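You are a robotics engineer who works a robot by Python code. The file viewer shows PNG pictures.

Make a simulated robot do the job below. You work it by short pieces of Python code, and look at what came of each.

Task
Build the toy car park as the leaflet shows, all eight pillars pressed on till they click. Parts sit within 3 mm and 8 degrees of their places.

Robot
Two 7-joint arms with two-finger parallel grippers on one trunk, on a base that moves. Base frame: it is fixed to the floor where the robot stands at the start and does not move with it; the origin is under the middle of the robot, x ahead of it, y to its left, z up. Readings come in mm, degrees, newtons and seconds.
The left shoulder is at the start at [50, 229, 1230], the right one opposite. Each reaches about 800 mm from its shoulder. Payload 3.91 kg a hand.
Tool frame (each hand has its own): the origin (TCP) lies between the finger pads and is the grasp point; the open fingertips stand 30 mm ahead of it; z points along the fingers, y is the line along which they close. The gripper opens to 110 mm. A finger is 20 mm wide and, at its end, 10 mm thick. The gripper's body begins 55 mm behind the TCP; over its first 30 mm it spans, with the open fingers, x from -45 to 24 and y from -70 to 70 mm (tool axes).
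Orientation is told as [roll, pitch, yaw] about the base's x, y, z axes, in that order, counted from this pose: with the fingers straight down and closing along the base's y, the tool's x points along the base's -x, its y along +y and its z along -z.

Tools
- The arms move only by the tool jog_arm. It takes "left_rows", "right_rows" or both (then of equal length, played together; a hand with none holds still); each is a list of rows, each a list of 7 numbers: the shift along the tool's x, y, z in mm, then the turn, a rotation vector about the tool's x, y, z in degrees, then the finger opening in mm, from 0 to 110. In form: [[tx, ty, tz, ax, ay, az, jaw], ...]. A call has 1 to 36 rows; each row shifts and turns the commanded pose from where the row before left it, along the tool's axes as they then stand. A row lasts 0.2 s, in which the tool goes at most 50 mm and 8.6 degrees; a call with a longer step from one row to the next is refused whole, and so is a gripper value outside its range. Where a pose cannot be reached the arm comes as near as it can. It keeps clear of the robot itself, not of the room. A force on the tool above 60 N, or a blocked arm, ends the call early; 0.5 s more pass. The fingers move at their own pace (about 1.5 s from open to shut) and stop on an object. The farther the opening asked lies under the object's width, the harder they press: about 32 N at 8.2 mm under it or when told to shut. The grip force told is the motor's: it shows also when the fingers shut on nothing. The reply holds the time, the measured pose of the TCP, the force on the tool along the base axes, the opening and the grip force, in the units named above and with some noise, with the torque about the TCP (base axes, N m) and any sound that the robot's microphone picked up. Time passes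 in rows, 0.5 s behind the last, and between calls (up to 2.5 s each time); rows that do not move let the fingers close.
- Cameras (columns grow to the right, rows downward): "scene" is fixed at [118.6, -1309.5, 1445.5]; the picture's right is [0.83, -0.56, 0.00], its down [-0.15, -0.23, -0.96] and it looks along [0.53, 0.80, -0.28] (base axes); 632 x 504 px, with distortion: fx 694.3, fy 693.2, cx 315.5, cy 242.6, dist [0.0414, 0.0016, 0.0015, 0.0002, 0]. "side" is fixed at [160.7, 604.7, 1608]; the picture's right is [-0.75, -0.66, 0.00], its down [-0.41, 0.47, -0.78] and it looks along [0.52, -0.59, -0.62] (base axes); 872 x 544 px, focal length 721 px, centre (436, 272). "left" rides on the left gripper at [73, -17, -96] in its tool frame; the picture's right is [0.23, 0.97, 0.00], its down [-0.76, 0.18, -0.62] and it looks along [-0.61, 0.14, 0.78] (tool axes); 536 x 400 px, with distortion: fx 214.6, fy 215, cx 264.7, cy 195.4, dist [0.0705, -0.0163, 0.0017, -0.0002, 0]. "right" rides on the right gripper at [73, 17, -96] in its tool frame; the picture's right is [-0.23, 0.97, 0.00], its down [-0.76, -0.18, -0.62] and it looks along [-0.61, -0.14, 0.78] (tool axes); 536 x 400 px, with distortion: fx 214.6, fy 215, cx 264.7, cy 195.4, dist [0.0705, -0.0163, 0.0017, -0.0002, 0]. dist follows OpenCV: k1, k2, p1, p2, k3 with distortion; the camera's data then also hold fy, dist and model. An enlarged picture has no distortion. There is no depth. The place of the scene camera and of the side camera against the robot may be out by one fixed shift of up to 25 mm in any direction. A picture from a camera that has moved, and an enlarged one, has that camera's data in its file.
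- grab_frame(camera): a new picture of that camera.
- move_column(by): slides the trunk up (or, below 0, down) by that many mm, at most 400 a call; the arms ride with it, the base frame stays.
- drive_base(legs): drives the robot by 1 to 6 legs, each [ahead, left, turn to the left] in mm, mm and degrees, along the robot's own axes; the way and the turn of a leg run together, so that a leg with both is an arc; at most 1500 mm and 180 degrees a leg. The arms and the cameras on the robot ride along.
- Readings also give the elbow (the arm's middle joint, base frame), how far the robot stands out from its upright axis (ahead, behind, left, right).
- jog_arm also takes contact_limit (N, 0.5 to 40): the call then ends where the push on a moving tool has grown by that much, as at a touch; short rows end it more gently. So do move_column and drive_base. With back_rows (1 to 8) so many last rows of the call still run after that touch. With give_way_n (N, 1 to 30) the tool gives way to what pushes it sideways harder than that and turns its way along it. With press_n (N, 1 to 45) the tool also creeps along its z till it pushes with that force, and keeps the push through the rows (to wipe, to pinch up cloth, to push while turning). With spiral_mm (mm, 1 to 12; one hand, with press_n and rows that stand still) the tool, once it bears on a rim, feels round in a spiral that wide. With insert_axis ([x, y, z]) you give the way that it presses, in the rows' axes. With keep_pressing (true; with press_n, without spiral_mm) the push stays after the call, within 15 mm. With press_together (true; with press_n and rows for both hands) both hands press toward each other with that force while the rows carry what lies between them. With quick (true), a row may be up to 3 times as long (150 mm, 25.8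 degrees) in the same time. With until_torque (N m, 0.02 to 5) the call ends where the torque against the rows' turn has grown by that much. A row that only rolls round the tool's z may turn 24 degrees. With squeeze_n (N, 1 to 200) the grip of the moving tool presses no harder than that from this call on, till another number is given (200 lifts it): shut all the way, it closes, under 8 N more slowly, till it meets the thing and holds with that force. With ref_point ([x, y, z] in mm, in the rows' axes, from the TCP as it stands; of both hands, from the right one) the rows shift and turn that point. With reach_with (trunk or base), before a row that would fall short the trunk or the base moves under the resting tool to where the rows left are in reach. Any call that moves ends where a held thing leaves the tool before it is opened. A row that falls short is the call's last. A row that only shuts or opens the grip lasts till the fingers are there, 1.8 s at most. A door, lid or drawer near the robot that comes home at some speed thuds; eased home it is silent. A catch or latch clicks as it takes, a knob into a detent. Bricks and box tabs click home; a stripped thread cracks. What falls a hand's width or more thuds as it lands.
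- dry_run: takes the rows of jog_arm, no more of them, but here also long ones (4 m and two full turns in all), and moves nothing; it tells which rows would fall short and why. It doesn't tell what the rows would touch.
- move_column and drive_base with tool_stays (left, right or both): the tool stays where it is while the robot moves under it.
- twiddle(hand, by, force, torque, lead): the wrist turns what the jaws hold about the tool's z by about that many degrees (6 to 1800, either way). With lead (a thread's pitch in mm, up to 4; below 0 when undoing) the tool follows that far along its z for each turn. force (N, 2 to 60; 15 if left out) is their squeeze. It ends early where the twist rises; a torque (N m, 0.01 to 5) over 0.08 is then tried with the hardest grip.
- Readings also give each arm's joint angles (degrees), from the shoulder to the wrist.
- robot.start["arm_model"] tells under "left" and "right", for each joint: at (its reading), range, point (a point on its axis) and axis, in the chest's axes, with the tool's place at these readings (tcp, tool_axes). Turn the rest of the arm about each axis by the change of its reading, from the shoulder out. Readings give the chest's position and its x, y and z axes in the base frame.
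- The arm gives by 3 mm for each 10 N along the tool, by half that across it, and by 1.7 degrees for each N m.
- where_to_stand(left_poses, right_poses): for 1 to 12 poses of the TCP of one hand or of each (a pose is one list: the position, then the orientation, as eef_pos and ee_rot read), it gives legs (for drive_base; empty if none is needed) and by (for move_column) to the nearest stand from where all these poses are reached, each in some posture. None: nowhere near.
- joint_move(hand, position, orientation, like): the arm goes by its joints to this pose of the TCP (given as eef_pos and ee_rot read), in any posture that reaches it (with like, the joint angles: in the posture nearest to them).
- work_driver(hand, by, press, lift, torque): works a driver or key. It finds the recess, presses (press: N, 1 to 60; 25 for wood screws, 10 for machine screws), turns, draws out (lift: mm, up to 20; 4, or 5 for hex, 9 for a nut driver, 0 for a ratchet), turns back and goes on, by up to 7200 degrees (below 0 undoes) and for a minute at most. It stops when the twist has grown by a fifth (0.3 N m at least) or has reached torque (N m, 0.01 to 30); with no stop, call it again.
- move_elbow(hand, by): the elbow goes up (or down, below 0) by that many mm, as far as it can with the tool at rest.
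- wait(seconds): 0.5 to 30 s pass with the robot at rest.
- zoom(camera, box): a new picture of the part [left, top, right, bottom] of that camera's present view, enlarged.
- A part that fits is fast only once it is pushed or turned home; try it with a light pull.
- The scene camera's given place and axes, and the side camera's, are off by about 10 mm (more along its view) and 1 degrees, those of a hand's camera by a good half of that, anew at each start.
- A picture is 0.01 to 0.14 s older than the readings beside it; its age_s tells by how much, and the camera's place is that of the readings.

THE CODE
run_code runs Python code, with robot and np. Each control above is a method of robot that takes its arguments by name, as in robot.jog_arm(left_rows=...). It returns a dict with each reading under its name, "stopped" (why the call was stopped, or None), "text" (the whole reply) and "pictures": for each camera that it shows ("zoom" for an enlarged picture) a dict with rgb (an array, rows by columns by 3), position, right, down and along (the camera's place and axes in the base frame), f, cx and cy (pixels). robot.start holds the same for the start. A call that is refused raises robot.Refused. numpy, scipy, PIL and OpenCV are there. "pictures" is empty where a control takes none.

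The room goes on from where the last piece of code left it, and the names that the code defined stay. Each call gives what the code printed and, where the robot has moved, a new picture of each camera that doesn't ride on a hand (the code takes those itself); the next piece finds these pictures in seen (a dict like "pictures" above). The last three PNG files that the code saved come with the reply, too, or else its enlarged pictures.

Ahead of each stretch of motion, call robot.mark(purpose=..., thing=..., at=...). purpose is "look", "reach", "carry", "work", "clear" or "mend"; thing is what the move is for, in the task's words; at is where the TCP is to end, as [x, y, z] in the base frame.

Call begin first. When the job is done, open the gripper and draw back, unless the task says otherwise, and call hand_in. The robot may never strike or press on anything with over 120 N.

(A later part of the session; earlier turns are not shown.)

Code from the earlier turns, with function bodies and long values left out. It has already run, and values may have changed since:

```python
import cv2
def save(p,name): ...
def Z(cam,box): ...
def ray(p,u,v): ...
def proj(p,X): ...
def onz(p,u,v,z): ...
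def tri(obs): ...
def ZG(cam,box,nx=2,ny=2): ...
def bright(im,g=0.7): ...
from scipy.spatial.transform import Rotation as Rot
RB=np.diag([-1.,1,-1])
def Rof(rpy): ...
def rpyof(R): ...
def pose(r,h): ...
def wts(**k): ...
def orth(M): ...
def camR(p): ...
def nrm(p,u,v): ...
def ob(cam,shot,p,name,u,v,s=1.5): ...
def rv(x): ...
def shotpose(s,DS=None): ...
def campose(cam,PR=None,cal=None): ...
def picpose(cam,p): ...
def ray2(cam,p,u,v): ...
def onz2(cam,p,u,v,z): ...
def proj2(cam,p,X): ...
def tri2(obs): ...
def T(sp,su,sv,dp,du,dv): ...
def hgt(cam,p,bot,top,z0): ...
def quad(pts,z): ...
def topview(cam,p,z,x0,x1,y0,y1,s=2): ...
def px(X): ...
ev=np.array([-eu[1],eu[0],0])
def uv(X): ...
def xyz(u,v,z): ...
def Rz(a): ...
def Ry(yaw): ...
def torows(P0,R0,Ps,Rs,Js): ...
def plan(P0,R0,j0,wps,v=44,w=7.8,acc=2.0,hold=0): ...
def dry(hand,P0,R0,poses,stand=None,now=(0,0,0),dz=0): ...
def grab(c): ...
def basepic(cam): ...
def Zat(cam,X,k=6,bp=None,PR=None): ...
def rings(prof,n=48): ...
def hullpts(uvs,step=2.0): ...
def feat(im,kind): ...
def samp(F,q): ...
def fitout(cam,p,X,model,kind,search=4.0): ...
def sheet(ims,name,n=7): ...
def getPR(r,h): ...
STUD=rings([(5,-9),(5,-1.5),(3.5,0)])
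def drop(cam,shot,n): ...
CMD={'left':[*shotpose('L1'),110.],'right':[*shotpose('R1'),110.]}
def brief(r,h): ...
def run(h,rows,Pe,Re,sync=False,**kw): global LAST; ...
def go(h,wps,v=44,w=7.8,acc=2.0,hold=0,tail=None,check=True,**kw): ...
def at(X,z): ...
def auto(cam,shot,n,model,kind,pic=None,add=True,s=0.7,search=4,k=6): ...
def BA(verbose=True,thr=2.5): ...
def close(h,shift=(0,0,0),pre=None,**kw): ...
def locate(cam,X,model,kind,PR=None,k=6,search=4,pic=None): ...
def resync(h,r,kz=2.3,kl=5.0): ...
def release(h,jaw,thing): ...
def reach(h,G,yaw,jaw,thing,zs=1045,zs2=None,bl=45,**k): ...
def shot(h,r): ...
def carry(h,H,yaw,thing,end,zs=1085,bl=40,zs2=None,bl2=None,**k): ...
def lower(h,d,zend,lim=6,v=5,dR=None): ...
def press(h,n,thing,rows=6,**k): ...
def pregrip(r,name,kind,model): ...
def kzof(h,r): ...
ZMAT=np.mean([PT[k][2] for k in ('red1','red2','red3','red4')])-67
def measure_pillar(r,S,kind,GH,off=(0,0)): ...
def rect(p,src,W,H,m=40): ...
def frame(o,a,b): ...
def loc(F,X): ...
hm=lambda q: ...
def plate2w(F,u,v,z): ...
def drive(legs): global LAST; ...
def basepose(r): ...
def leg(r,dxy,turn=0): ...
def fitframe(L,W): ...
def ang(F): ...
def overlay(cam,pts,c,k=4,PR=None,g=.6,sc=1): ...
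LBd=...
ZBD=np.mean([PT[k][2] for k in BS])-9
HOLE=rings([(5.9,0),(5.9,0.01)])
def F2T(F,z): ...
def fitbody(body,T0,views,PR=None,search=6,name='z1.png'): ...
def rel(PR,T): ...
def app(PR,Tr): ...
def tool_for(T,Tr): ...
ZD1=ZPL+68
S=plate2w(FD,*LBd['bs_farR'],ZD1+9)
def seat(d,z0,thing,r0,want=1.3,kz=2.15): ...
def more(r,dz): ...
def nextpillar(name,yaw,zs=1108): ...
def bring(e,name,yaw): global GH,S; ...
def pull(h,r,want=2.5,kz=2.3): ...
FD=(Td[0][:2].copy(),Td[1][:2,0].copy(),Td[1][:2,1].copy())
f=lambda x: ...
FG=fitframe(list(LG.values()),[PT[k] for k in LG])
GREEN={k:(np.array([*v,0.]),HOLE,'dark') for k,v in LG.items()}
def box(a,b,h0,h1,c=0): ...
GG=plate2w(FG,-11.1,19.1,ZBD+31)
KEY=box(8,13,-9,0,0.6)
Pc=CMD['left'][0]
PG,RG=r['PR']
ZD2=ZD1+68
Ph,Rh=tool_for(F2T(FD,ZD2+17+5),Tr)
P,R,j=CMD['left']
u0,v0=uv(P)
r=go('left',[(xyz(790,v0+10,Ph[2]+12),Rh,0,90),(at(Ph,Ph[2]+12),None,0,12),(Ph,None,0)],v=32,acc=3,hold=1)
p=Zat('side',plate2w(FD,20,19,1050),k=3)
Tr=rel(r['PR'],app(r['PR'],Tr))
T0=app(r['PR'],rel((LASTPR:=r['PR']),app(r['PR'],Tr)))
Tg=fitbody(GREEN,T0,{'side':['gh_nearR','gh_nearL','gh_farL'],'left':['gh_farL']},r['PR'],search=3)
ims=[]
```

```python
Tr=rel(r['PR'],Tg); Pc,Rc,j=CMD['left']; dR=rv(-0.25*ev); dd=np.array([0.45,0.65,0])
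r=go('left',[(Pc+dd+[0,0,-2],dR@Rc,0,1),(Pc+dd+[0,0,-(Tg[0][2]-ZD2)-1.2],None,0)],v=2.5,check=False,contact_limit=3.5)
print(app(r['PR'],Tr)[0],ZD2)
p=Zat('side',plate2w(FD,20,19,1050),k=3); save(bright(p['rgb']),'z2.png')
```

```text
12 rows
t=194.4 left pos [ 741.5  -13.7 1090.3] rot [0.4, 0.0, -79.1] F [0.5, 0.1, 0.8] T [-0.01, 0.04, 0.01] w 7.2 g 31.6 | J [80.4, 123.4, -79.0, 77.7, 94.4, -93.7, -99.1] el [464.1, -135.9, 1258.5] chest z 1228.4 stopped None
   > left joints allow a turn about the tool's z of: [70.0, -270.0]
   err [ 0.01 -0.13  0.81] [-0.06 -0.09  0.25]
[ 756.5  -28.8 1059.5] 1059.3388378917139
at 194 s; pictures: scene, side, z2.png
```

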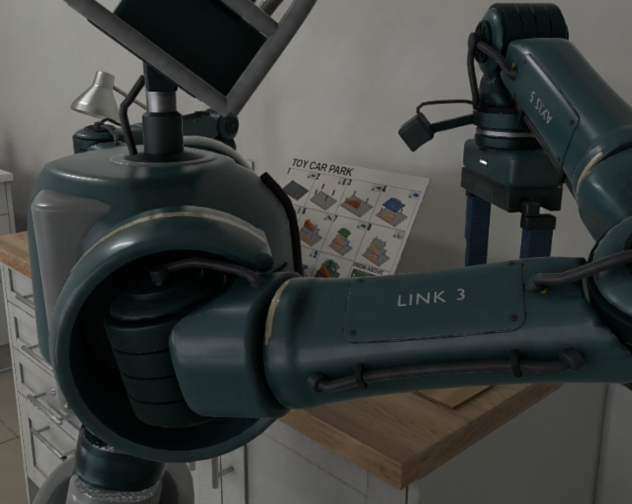

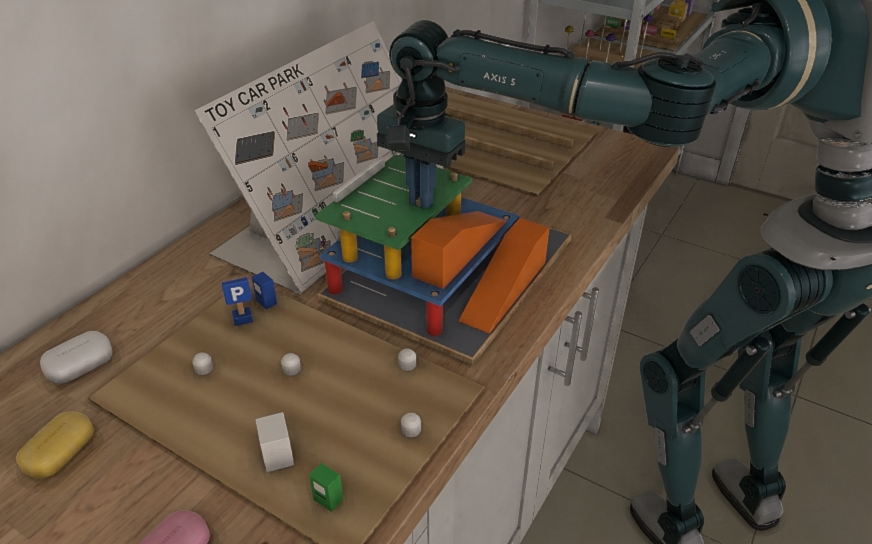

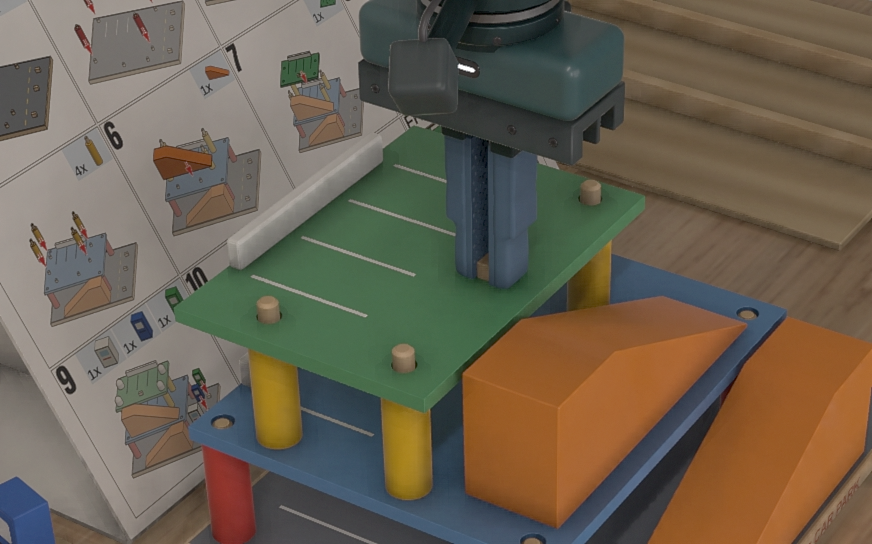

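```python
CMD['left'][0]=r['PR'][0]-[0,0,0.4]
r=release('left',24,'green deck'); CMD['left'][0]=r['PR'][0]
P,R,j=CMD['left']; robot.mark(purpose='clear',thing='green deck',at=at(P,1128).tolist())
r=go('left',[(at(P,1112),R,24,0),(at(P,1128),Ry(-79.5),40)])
# measure while the side camera's view is free
for n in ('farL','nearL','nearR','farR'): GREEN['pin_'+n]=(np.array([*LBd['bs_'+n],9.]),STUD,'wood')
Tp=fitbody(GREEN,F2T(FD,ZD2),{'side':['pin_farL','pin_nearL','pin_nearR','key'],'left':['pin_farL','key']},r['PR'],search=3)
print(Tp[0],Rot.from_matrix(Tp[1]).as_euler('xyz',degrees=True))
CAPM=rings([(11.3,0),(11.3,16),(10,20.5),(6,25)])
CAPS={}; ims=[]
for n,X in dict(c1=(639.3,129.5),c2=(746.8,238),c3=(558.5,207),c4=(836,314.5)).items():
    X,im,_,q=locate('side',np.array([*X,ZMAT]),CAPM,'white',search=5); CAPS[n]=X; ims.append(cv2.resize(im,(400,400))); print(n,X,q)
sheet(ims,'z2.png',4)
b,hd=basepose(r); stA=xyz(166,-159,0)[:2]
robot.mark(purpose='reach',thing='white cap',at=at(CAPS['c1'],ZMAT+34).tolist())
r=robot.drive_base(legs=[leg(r,stA-b)],tool_stays='left'); LAST=r; brief(r,'left'); print(r['robot x, y, heading'],r['chest position'])
for h in ('left','right'): CMD[h]=[*getPR(r,h),CMD[h][2]]
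r['PR']=tuple(CMD['left'][:2])
Sc=Zat('scene',CAPS['c1']+[0,0,12],k=8); save(bright(Sc['rgb']),'z3.png')
```

```text
t=195.0 left pos [ 744.5  -13.3 1091.2] rot [0.5, 0.1, -79.3] F [1.9, 0.4, 3.2] T [-0.02, -0.03, 0.0] w 23.7 g 0.1 | J [80.4, 123.2, -78.9, 77.6, 94.4, -93.7, -99.0] el [466.4, -134.0, 1256.3] chest z 1228.3 stopped None
   > left_mean force: [1.23, 0.41, 2.15]
   > right_mean force: [-0.27, 0.17, -0.15]
   > left joints allow a turn about the tool's z of: [70.0, -270.0]
   err [ 2.03 -0.39  1.16] [-0.04 -0.14  0.11]
3 rows
t=196.1 left pos [ 742.2  -11.5 1125.6] rot [-0.2, 0.0, -79.3] F [-0.1, -0.5, -0.4] T [0.0, -0.04, 0.02] w 39.9 g 0.1 | J [77.4, 122.5, -71.6, 75.5, 94.5, -99.4, -99.7] el [470.8, -131.6, 1266.8] chest z 1228.3 stopped None
   > left joints allow a turn about the tool's z of: [70.0, -270.0]
   err [-1.04  1.55 -2.12] [0.02 0.22 0.2 ]
shift [-0.77  0.25  0.26] turn [ 0.03  0.13 -0.01] sd [0.41 0.41 0.39 0.11 0.25 0.09] hand slack [ 0.52 -0.15  1.45] res [0.03 0.16 0.12 0.91 0.05 0.14]
[ 755.2  -28.5 1059.6] [ 0.1  0.1 10.7]
c1 [638.6 128.9 914.9] (0.05, 1.49)
c2 [747.8 237.8 914.9] (0.0, 1.23)
c3 [558.9 206.2 914.9] (0.1, 1.47)
c4 [836.1 315.  914.9] (-0.02, 1.29)
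t=207.1 left pos [ 741.   -11.8 1127.1] rot [-0.1, 0.0, -79.2] F [0.4, 0.5, 0.4] T [-0.01, 0.01, 0.01] w 39.9 g 0.0 | J [80.2, 60.9, -60.9, 99.4, 88.7, -111.1, -17.0] el [591.1, 228.0, 1209.0] chest z 1228.8 stopped None
[191.7, -124.1, -25.1] [189.5, -127.1, 1228.8]
at 207 s; pictures: scene, side, z1.png, z2.png, z3.png
```

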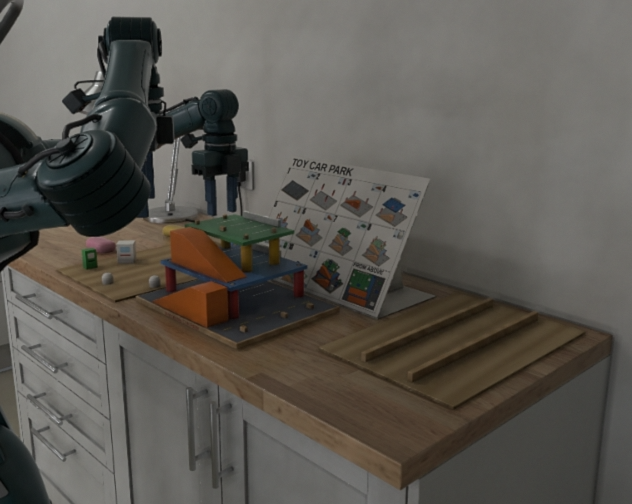

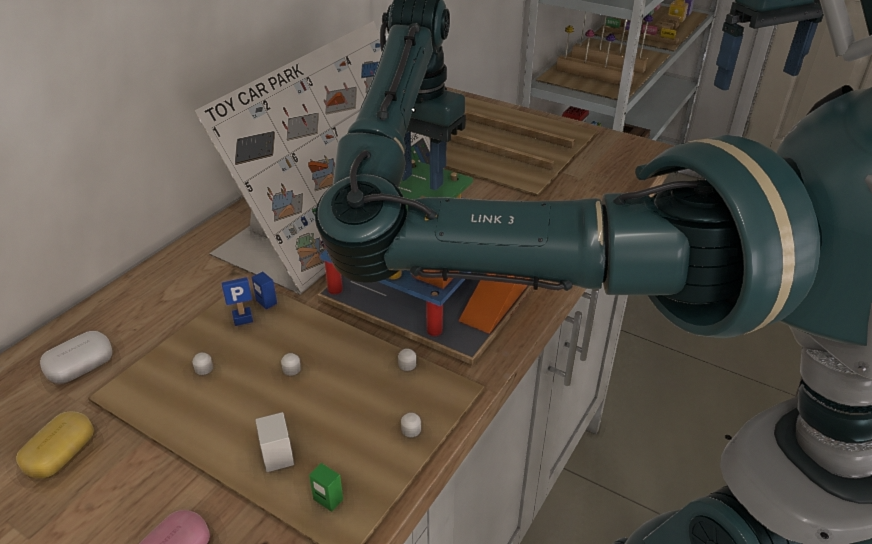

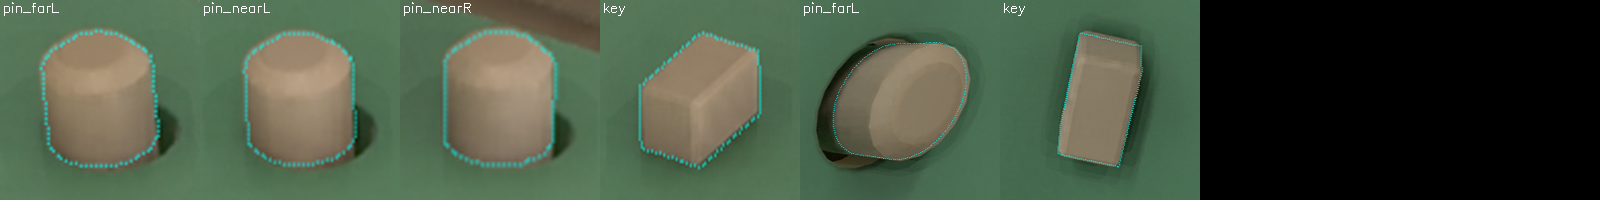

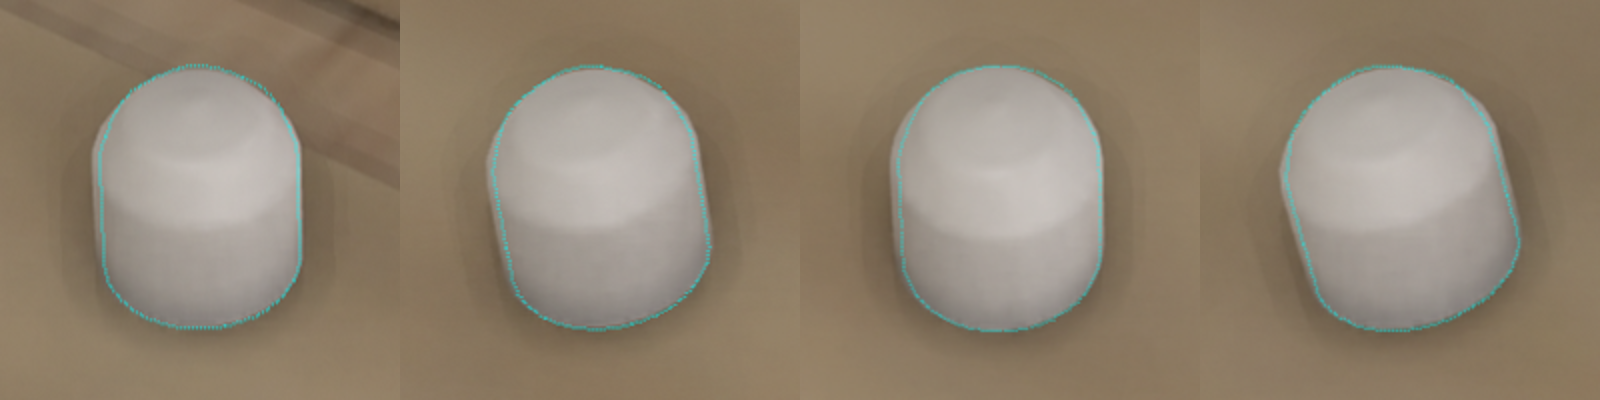

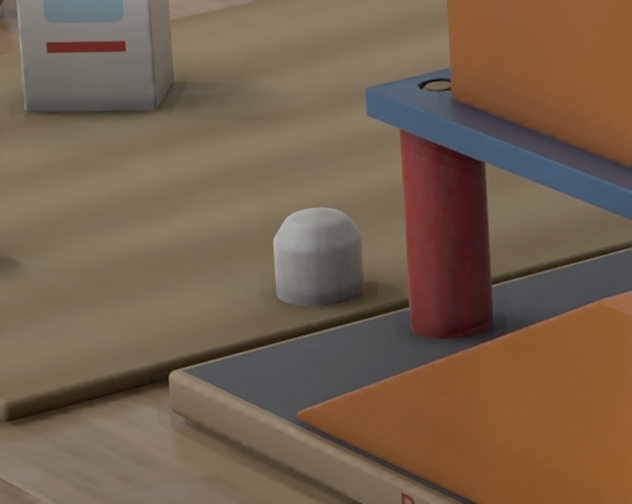

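```python
pics=[('side',Zat('side',CAPS[n]+[0,0,12]),CAPS[n]) for n in ('c2','c3')]+[('scene',Sc,CAPS['c1'])]
best=[]
for r0 in (11.6,11.9):
  for h0 in (14,15,16):
    for h2 in (22,23,24):
      for r2 in (5,6.5):
        M_=rings([(r0,0),(r0,h0),(r0*.8,h0+(h2-h0)*.68),(r2,h2)])
        o=np.array([fitout(c,p,X,M_,'white',2)[1:3] for c,p,X in pics]); best.append((np.abs(o[:,0]).mean()*5+o[:,1].mean(),r0,h0,h2,r2))
print(sorted(best)[:4]); _,r0,h0,h2,r2=sorted(best)[0]
CAPM=rings([(r0,0),(r0,h0),(r0*.8,h0+(h2-h0)*.68),(r2,h2)])
for n in CAPS: CAPS[n],_,_,q=locate('side',CAPS[n],CAPM,'white'); print(n,CAPS[n],q)
FD2=(Tp[0][:2].copy(),Tp[1][:2,0].copy(),Tp[1][:2,1].copy())
GC=33.
def reachcap(n,yaw,first=False,zs=1128):
    X,_,_,q=locate('side',CAPS[n],CAPM,'white'); print('side now',X,q)
    G=at(CAPS[n],ZMAT+GC); P,R,j=CMD['left']
    robot.mark(purpose='reach',thing='white cap',at=G.tolist())
    wp=([] if first else [(at(P,zs+10),R,j,18)])+[(at(G,zs+5),Ry(yaw),42,45),(G,None,None)]
    r=go('left',wp); P,R=r['PR']
    X,im,_,q=locate('left',CAPS[n],CAPM,'white',(P,R),k=4); e=R.T@(X-P); print(X,q,'tool',e)
    sheet([cv2.resize(im,(400,400)),cv2.resize(bright(grab('left')['rgb']),(400,400))],'z1.png',2)
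    return r,e
r,e=reachcap('c1',-79.5,True)
```

```text
[(np.float64(0.5623351126747679), 11.9, 16, 23, 5), (np.float64(0.6177346203713107), 11.9, 15, 23, 6.5), (np.float64(0.6438865439442223), 11.9, 14, 23, 6.5), (np.float64(0.6645624449193597), 11.9, 15, 23, 5)]
c1 [639.3 128.6 914.9] (-0.04, 0.48)
c2 [748.4 237.5 914.9] (-0.04, 0.45)
c3 [559.5 206.  914.9] (-0.01, 0.46)
c4 [836.7 314.7 914.9] (-0.04, 0.38)
side now [639.2 128.6 914.9] (-0.03, 0.45)
10 rows
t=209.5 left pos [637.9 129.3 946.9] rot [0.0, 0.0, -79.8] F [-0.4, 0.4, -0.2] T [-0.03, 0.0, 0.02] w 41.6 g 0.0 | J [59.6, 96.1, -80.4, 122.7, 81.2, -71.0, -26.3] el [454.4, 345.8, 1239.0] chest z 1228.5 stopped None
   > left joints allow a turn about the tool's z of: [140.0, -190.0]
   err [-1.27  0.76 -1.13] [-0.02 -0.03 -0.3 ]
[638.4 128.8 914.9] (0.04, 0.48) tool [-0.6  0.3 31.9]
at 209 s; pictures: scene, side, z1.png
```

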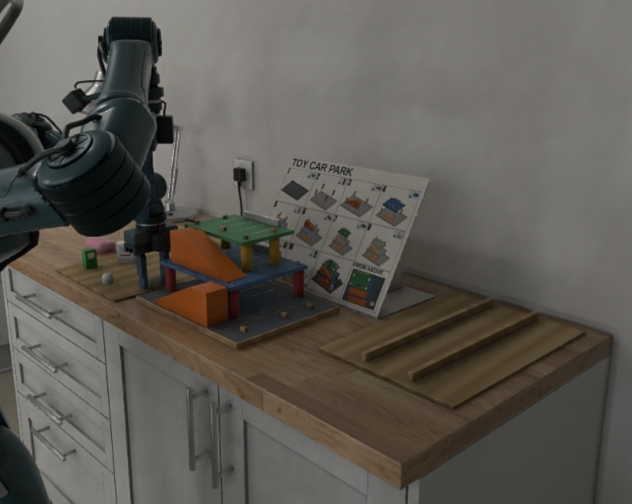

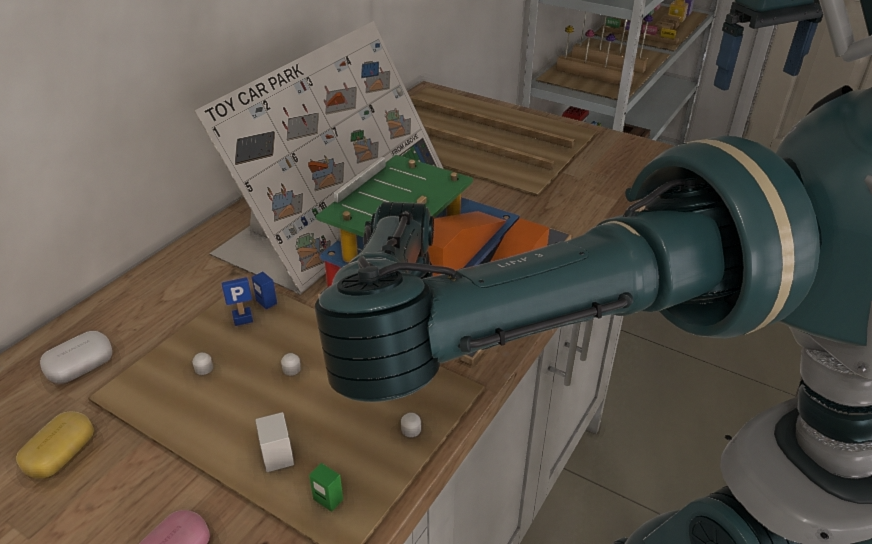

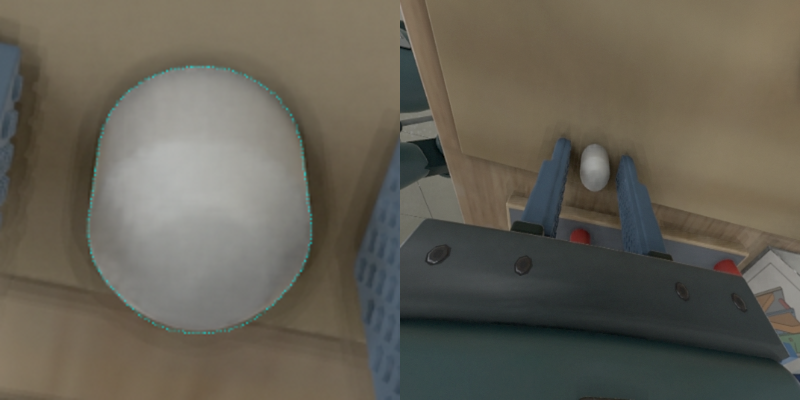

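```python
def bringcap(e,pin,yaw,h=33):
    global GC,S
    P0=LAST['PR'][0]
    up=max(0,33-e[2]) if e[2]<32.3 else 0
    r=close('left',(e[0],e[1],-up),32) if (np.hypot(e[0],e[1])>0.6 or up) else close('left')
    GC=e[2]+up
    S=plate2w(FD2,*LBd['bs_'+pin],ZD2+9); H=at(S,S[2]+h+GC); P,R,j=CMD['left']
    robot.mark(purpose='carry',thing='white cap',at=at(S,ZD2+GC).tolist())
    r=go('left',[(at(P,H[2]+4),R,0,32),(H,Ry(yaw),0)],acc=2.5)
    P,R=r['PR']
    Bh,im1,_,q=locate('left',P+R@[0,0,GC],CAPM@(R@RB.T).T,'light',(P,R),k=4)
    Sh,im2,_,q2=locate('left',S,rings([(5,-3),(5,-1.5),(3.5,0)]),'wood',(P,R))
    Ss,im3,_,q3=locate('scene',S,STUD,'wood')
    p,v=overlay('scene',np.array([at(S,P[2]-GC),Bh]),at(S,S[2]+20),k=8)
    print('cap',Bh,q,'in tool',R.T@(Bh-P),'pin',Sh,q2,'map',S,'scene pin',Ss,q3)
    d=(Sh-Bh)*[1,1,0]; print('d',d,'d map',(S-Bh)[:2])
    sheet([cv2.resize(i,(400,400)) for i in (im1,im2,im3,v[:,64:-64])],'z1.png',4); return r,d
r,d=bringcap(e,'farR',-70)
```

```text
t=210.1 left pos [640.7 128.5 948.7] rot [0.0, 0.0, -79.8] F [-0.2, 0.0, 0.3] T [0.0, -0.02, -0.01] w 22.8 g 32.1 | J [59.7, 96.0, -80.1, 122.7, 81.3, -71.3, -26.3] el [454.4, 345.8, 1239.0] chest z 1228.5 stopped None
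   > left joints allow a turn about the tool's z of: [140.0, -190.0]
   err [ 0.03  0.76 -0.55] [ 0.03  0.01 -0.3 ]
13 rows
t=213.2 left pos [ 823.8  -80.  1134. ] rot [-0.2, -0.2, -70.2] F [-0.2, -0.2, -1.3] T [-0.02, 0.0, 0.04] w 22.8 g 31.7 | J [92.4, 43.3, -75.1, 71.1, 86.4, -106.1, -17.5] el [631.8, 140.5, 1241.2] chest z 1227.1 stopped None
   > left joints allow a turn about the tool's z of: [150.0, -190.0]
   err [ 0.27  0.75 -0.74] [-0.27  0.07 -0.2 ]
cap [ 823.3  -80.4 1100.6] (-0.12, 0.66) in tool [-0.2 -0.  33. ] pin [ 822.   -79.9 1068.3] (0.69, 0.69) map [ 823.1  -80.8 1068.3] scene pin [ 822.9  -82.2 1068.3] (0.15, 0.48)
d [-1.3  0.5 -0. ] d map [-0.3 -0.4]
at 213 s; pictures: scene, side, z1.png
```

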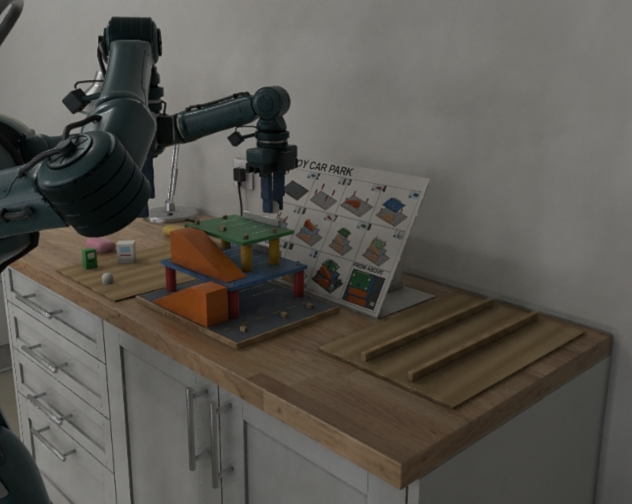

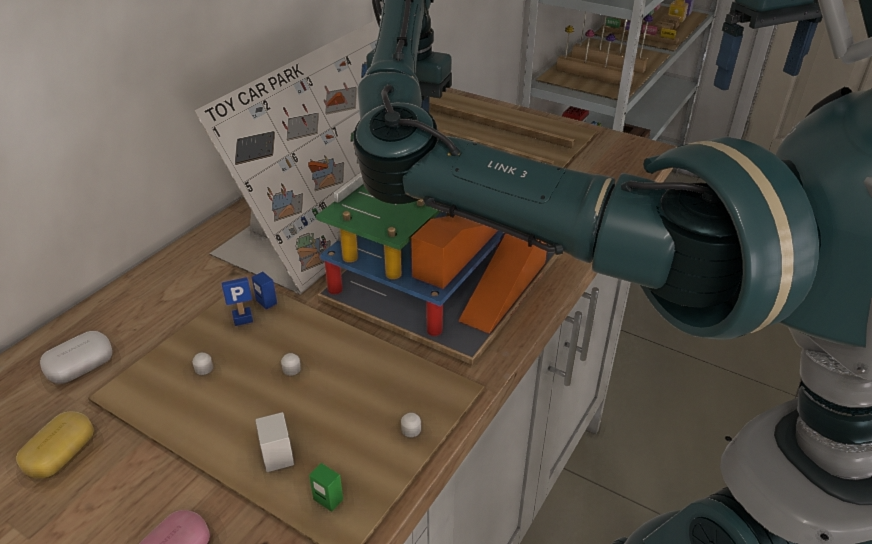

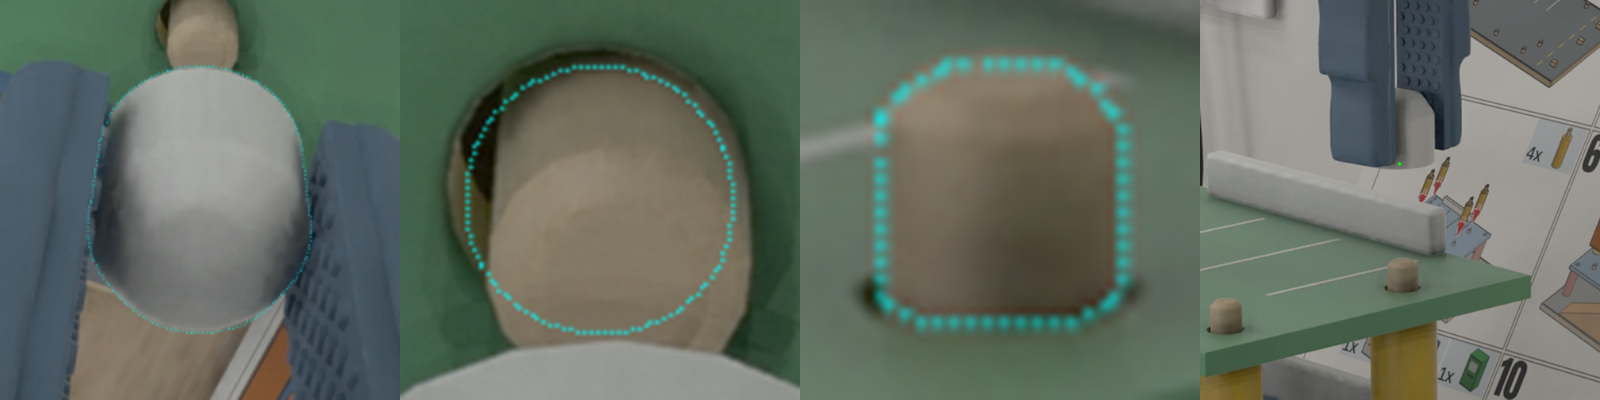

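```python
FD2=FD
def setcap(d):
    r=lower('left',d,ZD2+GC-1.8,lim=6,v=5); gap=r['PR'][0][2]-GC-ZD2; print('gap',gap)
    save(bright(Zat('scene',at(S,ZD2+10),k=8)['rgb']),'z1.png'); return r,gap
r,gap=setcap(np.array([0.6,-0.7,0]))
```

```text
11 rows
t=215.6 left pos [ 823.7  -80.7 1092.8] rot [-0.1, -0.2, -70.2] F [1.0, 0.9, 2.5] T [0.06, -0.03, 0.01] w 22.8 g 31.9 | J [87.7, 44.2, -75.5, 72.9, 84.7, -101.7, -17.2] el [630.6, 143.4, 1223.3] chest z 1227.2 stopped None
   > left joints allow a turn about the tool's z of: [150.0, -190.0]
   err [-0.28  0.12  1.8 ] [-0.24  0.03 -0.19]
gap -0.002642623438305236
at 216 s; pictures: scene, side, z1.png
```

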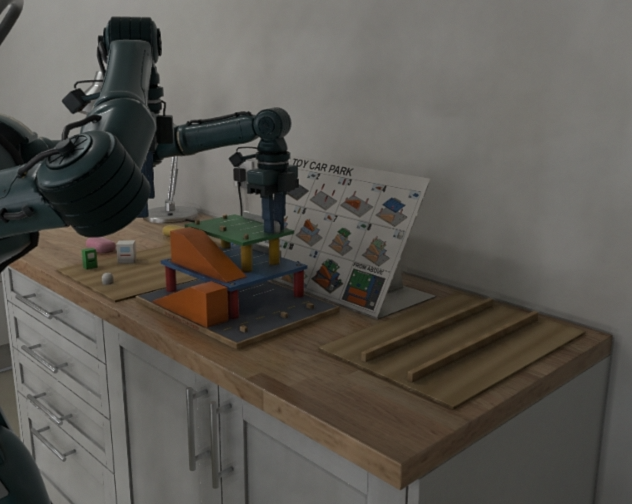

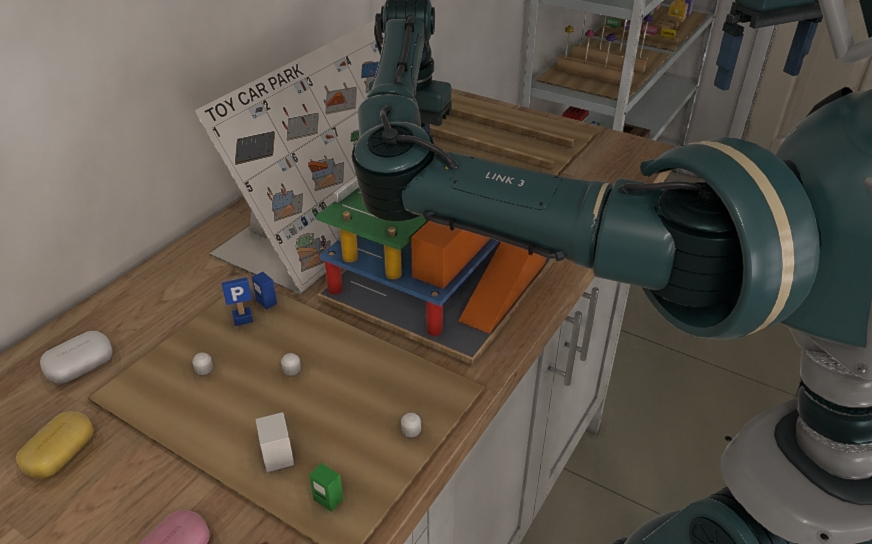

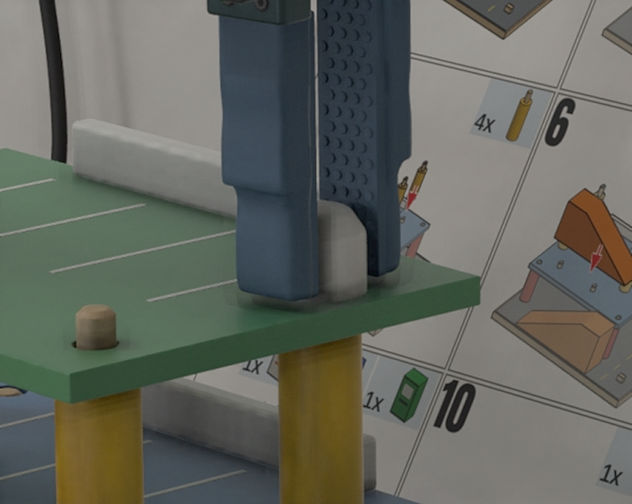

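```python
def letgo(r,jaw,thing):
    P,R,j=CMD['left']; up=float(np.clip(r['PR'][0][2]-P[2],0,2)); robot.mark(purpose='clear',thing=thing,at=(P+[0,0,up]).tolist())
    r=run('left',[[0,0,-up,0,0,0,0],[0,0,0,0,0,0,jaw]],P+[0,0,up],R); CMD['left'][0]=(CMD['left'][0]+r['PR'][0])/2; return r
def bringcap(e,pin,yaw,h=40):
    global GC,S
    up=max(0,33-e[2]) if e[2]<32.3 else 0
    r=close('left',(e[0],e[1],-up),32) if (np.hypot(e[0],e[1])>0.6 or up) else close('left')
    GC=e[2]+up
    S=plate2w(FD,*LBd['bs_'+pin],ZD2+9); H=at(S,S[2]+h+GC); P,R,j=CMD['left']
    robot.mark(purpose='carry',thing='white cap',at=at(S,ZD2+GC).tolist())
    r=go('left',[(at(P,H[2]+2),R,0,50),(H,Ry(yaw),0)],acc=2.5)
    P,R=r['PR']
    Bh,im1,_,q=locate('left',P+R@[0,0,GC],CAPM@(R@RB.T).T,'light',(P,R),k=4)
    Sh,im2,_,q2=locate('left',S,STUD,'light',(P,R),search=2.5)
    p,v=overlay('scene',np.array([at(S,P[2]-GC),S]),at(S,S[2]+20),k=8)
    print('cap',Bh,q,'in tool',R.T@(Bh-P),'pin',Sh,q2,'map',S)
    d=(Sh-Bh)*[1,1,0]; print('d',d,'d map',(S-Bh)[:2],'err',P-CMD['left'][0])
    sheet([cv2.resize(i,(400,400)) for i in (im1,im2,v[:,64:-64])],'z1.png',3); return r,d
r=letgo(r,38,'white cap'); GC=33.
r,e=reachcap('c2',-55)
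r,d=bringcap(e,'nearR',-60) if np.hypot(e[0],e[1])<2.5 else (r,None)
```

```text
t=216.2 left pos [ 823.7  -80.8 1092.5] rot [-0.1, -0.2, -70.3] F [-0.6, -0.2, -0.7] T [0.04, 0.0, 0.04] w 37.7 g 0.1 | J [87.7, 44.2, -75.5, 73.0, 84.7, -101.7, -17.1] el [630.6, 143.4, 1223.3] chest z 1227.1 stopped None
   > left joints allow a turn about the tool's z of: [150.0, -190.0]
   err [-0.29  0.04 -0.32] [-0.23  0.03 -0.25]
side now [748.4 237.5 914.9] (-0.04, 0.48)
15 rows
t=219.6 left pos [747.4 239.5 947.2] rot [0.0, -0.1, -55.0] F [0.1, 0.0, 0.1] T [0.01, 0.0, 0.03] w 41.6 g 0.0 | J [66.2, 91.0, -83.3, 89.5, 90.6, -72.9, -31.5] el [476.4, 336.8, 1225.1] chest z 1230.3 stopped None
   > left joints allow a turn about the tool's z of: [140.0, -200.0]
   err [-1.06  1.76 -0.7 ] [-0.05 -0.05  0.06]
[748.4 238.3 914.9] (0.01, 0.49) tool [-1.4  0.3 32.3]
t=220.3 left pos [750.4 238.5 947.1] rot [-0.1, 0.0, -54.9] F [-0.7, 0.5, -0.1] T [-0.02, 0.02, 0.05] w 22.8 g 32.5 | J [66.3, 90.6, -83.2, 89.1, 90.5, -73.1, -31.4] el [478.0, 334.7, 1226.0] chest z 1230.3 stopped None
   > left joints allow a turn about the tool's z of: [140.0, -200.0]
   err [ 0.45  1.48 -0.75] [-0.02  0.05  0.06]
15 rows
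t=223.8 left pos [ 750.9  -93.5 1140.7] rot [0.1, 0.1, -60.0] F [0.5, 0.6, -0.5] T [0.03, 0.01, -0.01] w 22.7 g 31.9 | J [94.9, 48.4, -78.1, 90.2, 93.4, -105.6, 7.6] el [624.0, 165.2, 1251.3] chest z 1226.8 stopped None
   > left joints allow a turn about the tool's z of: [180.0, -160.0]
   err [ 0.1   0.55 -0.37] [ 0.11  0.03 -0.1 ]
cap [ 750.9  -93.8 1108. ] (-0.14, 0.6) in tool [ 0.5 -0.1 32.3] pin [ 751.   -94.9 1068.3] (0.04, 0.38) map [ 751.1  -94.8 1068.3]
d [ 0.1 -1.2 -0. ] d map [ 0.2 -1. ] err [ 0.1  0.5 -0.4]
at 224 s; pictures: scene, side, z1.png
```

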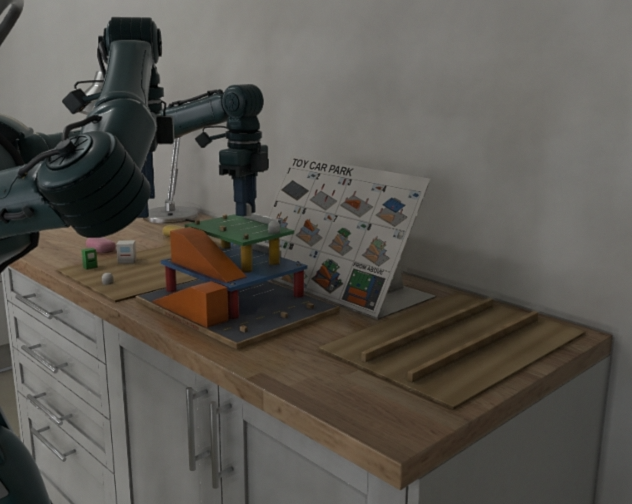

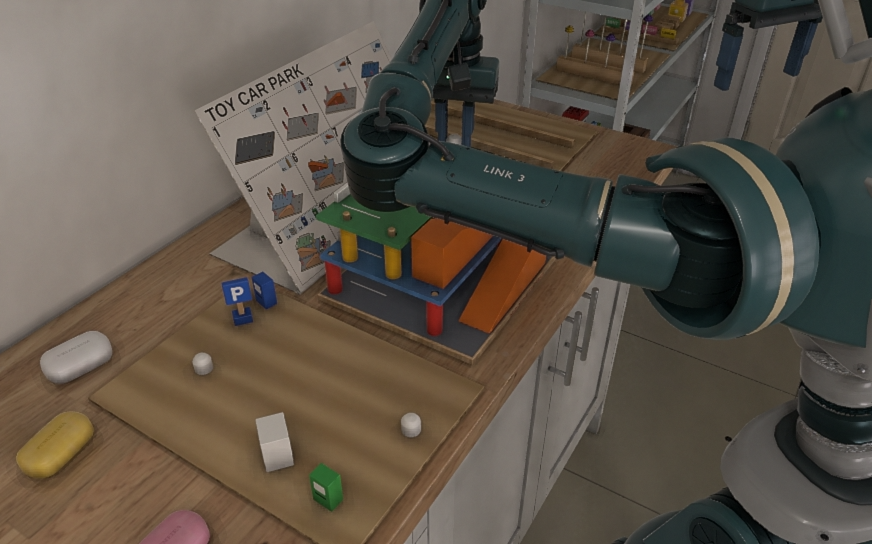

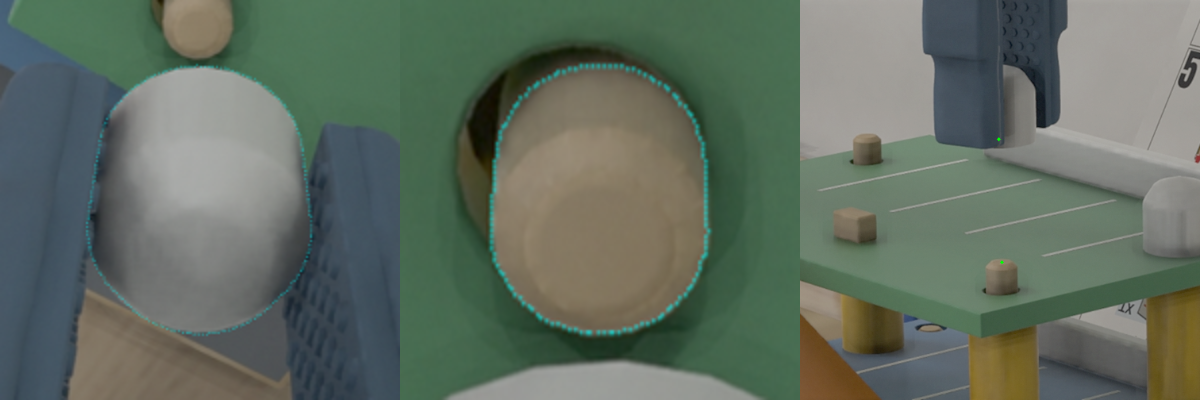

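```python
r,gap=setcap(np.array([0.1,-0.9,0]))
assert gap<1.8
r=letgo(r,38,'white cap'); GC=33.5
r,e=reachcap('c4',-45)
r,d=bringcap(e,'farL',-70) if np.hypot(e[0],e[1])<2.5 else (r,None)
```

```text
13 rows
t=226.6 left pos [ 751.   -96.  1092.3] rot [0.1, 0.1, -60.0] F [0.1, 1.0, 3.0] T [0.03, 0.04, 0.0] w 22.7 g 31.9 | J [89.4, 49.6, -79.3, 92.6, 90.0, -100.4, 7.9] el [622.6, 170.6, 1227.4] chest z 1227.1 stopped None
   > left joints allow a turn about the tool's z of: [180.0, -160.0]
   err [-0.55 -0.61  1.96] [ 0.14 -0.04 -0.07]
gap 0.15583827412842766
t=227.3 left pos [ 750.9  -96.1 1092.1] rot [0.1, 0.1, -60.0] F [0.6, 0.0, 0.8] T [0.02, 0.01, 0.0] w 38.0 g 0.0 | J [89.4, 49.6, -79.3, 92.6, 90.1, -100.4, 7.9] el [622.6, 170.6, 1227.4] chest z 1227.0 stopped None
   > left joints allow a turn about the tool's z of: [180.0, -160.0]
   err [-0.63 -0.71 -0.22] [ 0.15 -0.03 -0.07]
side now [836.7 314.7 914.9] (-0.03, 0.41)
17 rows
t=231.1 left pos [837.2 314.8 949.1] rot [0.1, 0.0, -45.1] F [-0.2, -0.3, 0.1] T [-0.01, -0.01, -0.02] w 41.9 g 0.1 | J [71.3, 74.6, -83.6, 48.2, 94.1, -78.1, -47.2] el [542.7, 286.2, 1198.3] chest z 1228.9 stopped None
   > left joints allow a turn about the tool's z of: [120.0, -220.0]
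   err [ 0.14 -0.16 -0.28] [ 0.08 -0.06 -0.09]
[836.9 313.8 914.9] (0.05, 0.45) tool [-0.6 -0.6 33.2]
t=232.1 left pos [837.4 315.7 949.8] rot [0.1, 0.0, -45.1] F [-0.4, 0.0, 1.3] T [0.01, 0.0, -0.01] w 22.7 g 31.8 | J [71.5, 74.7, -83.5, 48.3, 94.0, -78.2, -47.1] el [544.2, 284.5, 1199.9] chest z 1228.9 stopped None
   > left joints allow a turn about the tool's z of: [120.0, -220.0]
   err [0.21 1.11 1.16] [ 0.04 -0.08 -0.14]
12 rows
t=234.9 left pos [ 793.3   81.8 1143. ] rot [-0.1, 0.1, -70.1] F [-0.7, -0.3, 0.6] T [-0.01, 0.02, 0.01] w 22.7 g 32.3 | J [92.5, 69.0, -75.1, 86.5, 89.9, -107.4, -27.5] el [568.8, 259.7, 1241.4] chest z 1234.0 stopped None
   > left joints allow a turn about the tool's z of: [140.0, -200.0]
   err [-0.23 -0.57  0.8 ] [ 0.02  0.07 -0.11]
cap [ 792.6   81.7 1109.1] (-0.18, 0.61) in tool [ 0.3 -0.1 33.2] pin [ 793.5   81.3 1068.3] (0.01, 0.35) map [ 793.    82.1 1068.3]
d [ 0.9 -0.4 -0. ] d map [0.4 0.3] err [-0.2 -0.6  0.8]
at 235 s; pictures: scene, side, z1.png
```

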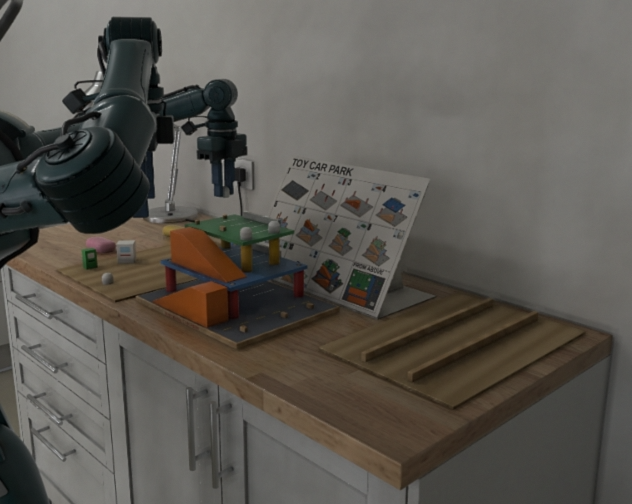

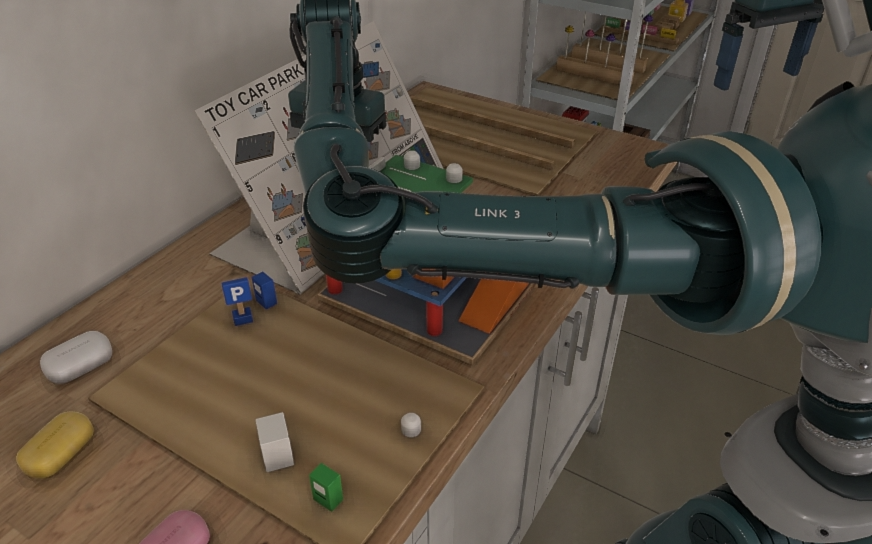

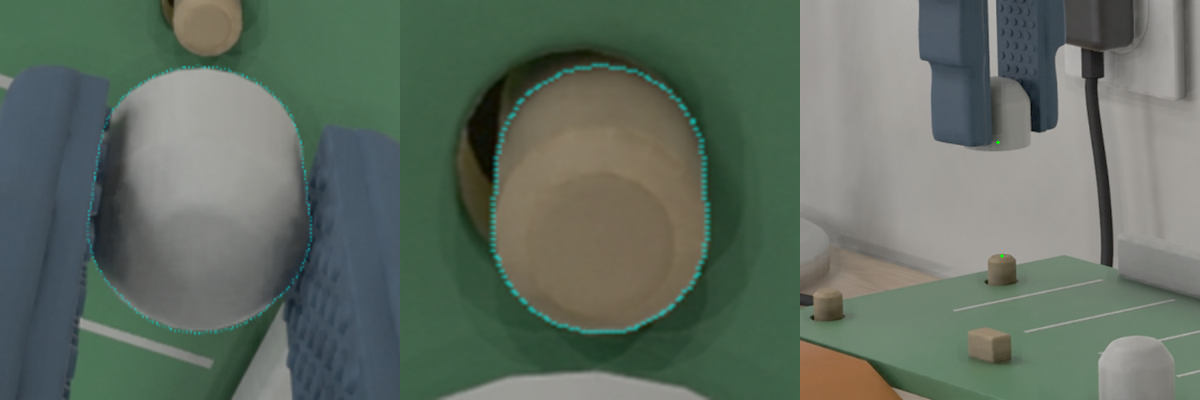

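```python
r,gap=setcap(np.array([0.5,-0.3,0]))
assert gap<1.8
r=letgo(r,38,'white cap'); GC=33.5
r,e=reachcap('c3',-60)
r,d=bringcap(e,'nearL',-60) if np.hypot(e[0],e[1])<2.5 else (r,None)
```

```text
13 rows
t=237.7 left pos [ 793.2   82.2 1093.7] rot [0.0, 0.0, -70.0] F [0.8, -0.4, 4.9] T [-0.03, 0.03, -0.01] w 22.7 g 31.7 | J [86.5, 70.7, -76.3, 88.4, 88.5, -100.3, -27.5] el [564.0, 270.2, 1228.6] chest z 1234.1 stopped None
   > left joints allow a turn about the tool's z of: [140.0, -200.0]
   err [-0.08 -0.12  2.39] [ 0.02 -0.02 -0.05]
gap 0.5858841627239144
t=238.4 left pos [ 793.2   82.3 1093.4] rot [0.0, 0.1, -70.0] F [1.4, 0.4, -0.3] T [-0.03, 0.01, -0.01] w 37.6 g 0.1 | J [86.5, 70.7, -76.3, 88.5, 88.5, -100.4, -27.4] el [564.0, 270.2, 1228.6] chest z 1233.9 stopped None
   > left joints allow a turn about the tool's z of: [140.0, -200.0]
   err [-0.1  -0.04  0.11] [ 0.08  0.01 -0.05]
side now [559.5 205.9 914.9] (-0.0, 0.47)
13 rows
t=241.5 left pos [560.  206.8 948.7] rot [-0.1, 0.0, -59.9] F [0.3, 0.1, 0.0] T [-0.01, -0.02, -0.02] w 41.6 g 0.0 | J [78.4, 118.8, -103.5, 131.7, 78.2, -68.8, -20.4] el [331.9, 368.1, 1249.6] chest z 1229.2 stopped None
   > left joints allow a turn about the tool's z of: [150.0, -190.0]
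   err [ 0.04  0.85 -0.04] [-0.1   0.14  0.11]
[560.5 205.8 914.9] (0.02, 0.49) tool [-1.3  0.5 33.5]
t=242.2 left pos [560.1 205.9 949.3] rot [-0.1, 0.0, -59.9] F [-0.1, 0.0, 0.5] T [0.01, -0.01, 0.02] w 22.9 g 32.0 | J [78.4, 118.4, -103.4, 131.7, 78.2, -68.9, -20.1] el [337.2, 372.2, 1250.4] chest z 1229.2 stopped None
   > left joints allow a turn about the tool's z of: [150.0, -190.0]
   err [-1.09  0.33  0.05] [-0.08  0.18  0.11]
12 rows
t=245.1 left pos [ 721.1   69.5 1142.4] rot [-0.1, 0.0, -59.9] F [-0.3, 0.7, -0.8] T [0.0, -0.01, 0.05] w 22.9 g 31.3 | J [78.8, 75.1, -58.1, 105.0, 93.0, -111.1, -5.1] el [546.0, 284.3, 1225.6] chest z 1232.5 stopped None
   > left joints allow a turn about the tool's z of: [160.0, -170.0]
   err [0.67 0.37 0.91] [-0.07  0.14  0.09]
cap [ 720.7   69.  1109.2] (-0.08, 0.56) in tool [ 0.5 -0.  33.5] pin [ 720.2   67.6 1068.3] (0.02, 0.32) map [ 720.3   68.3 1068.3]
d [-0.5 -1.5 -0. ] d map [-0.4 -0.7] err [0.7 0.4 0.9]
at 245 s; pictures: scene, side, z1.png
```

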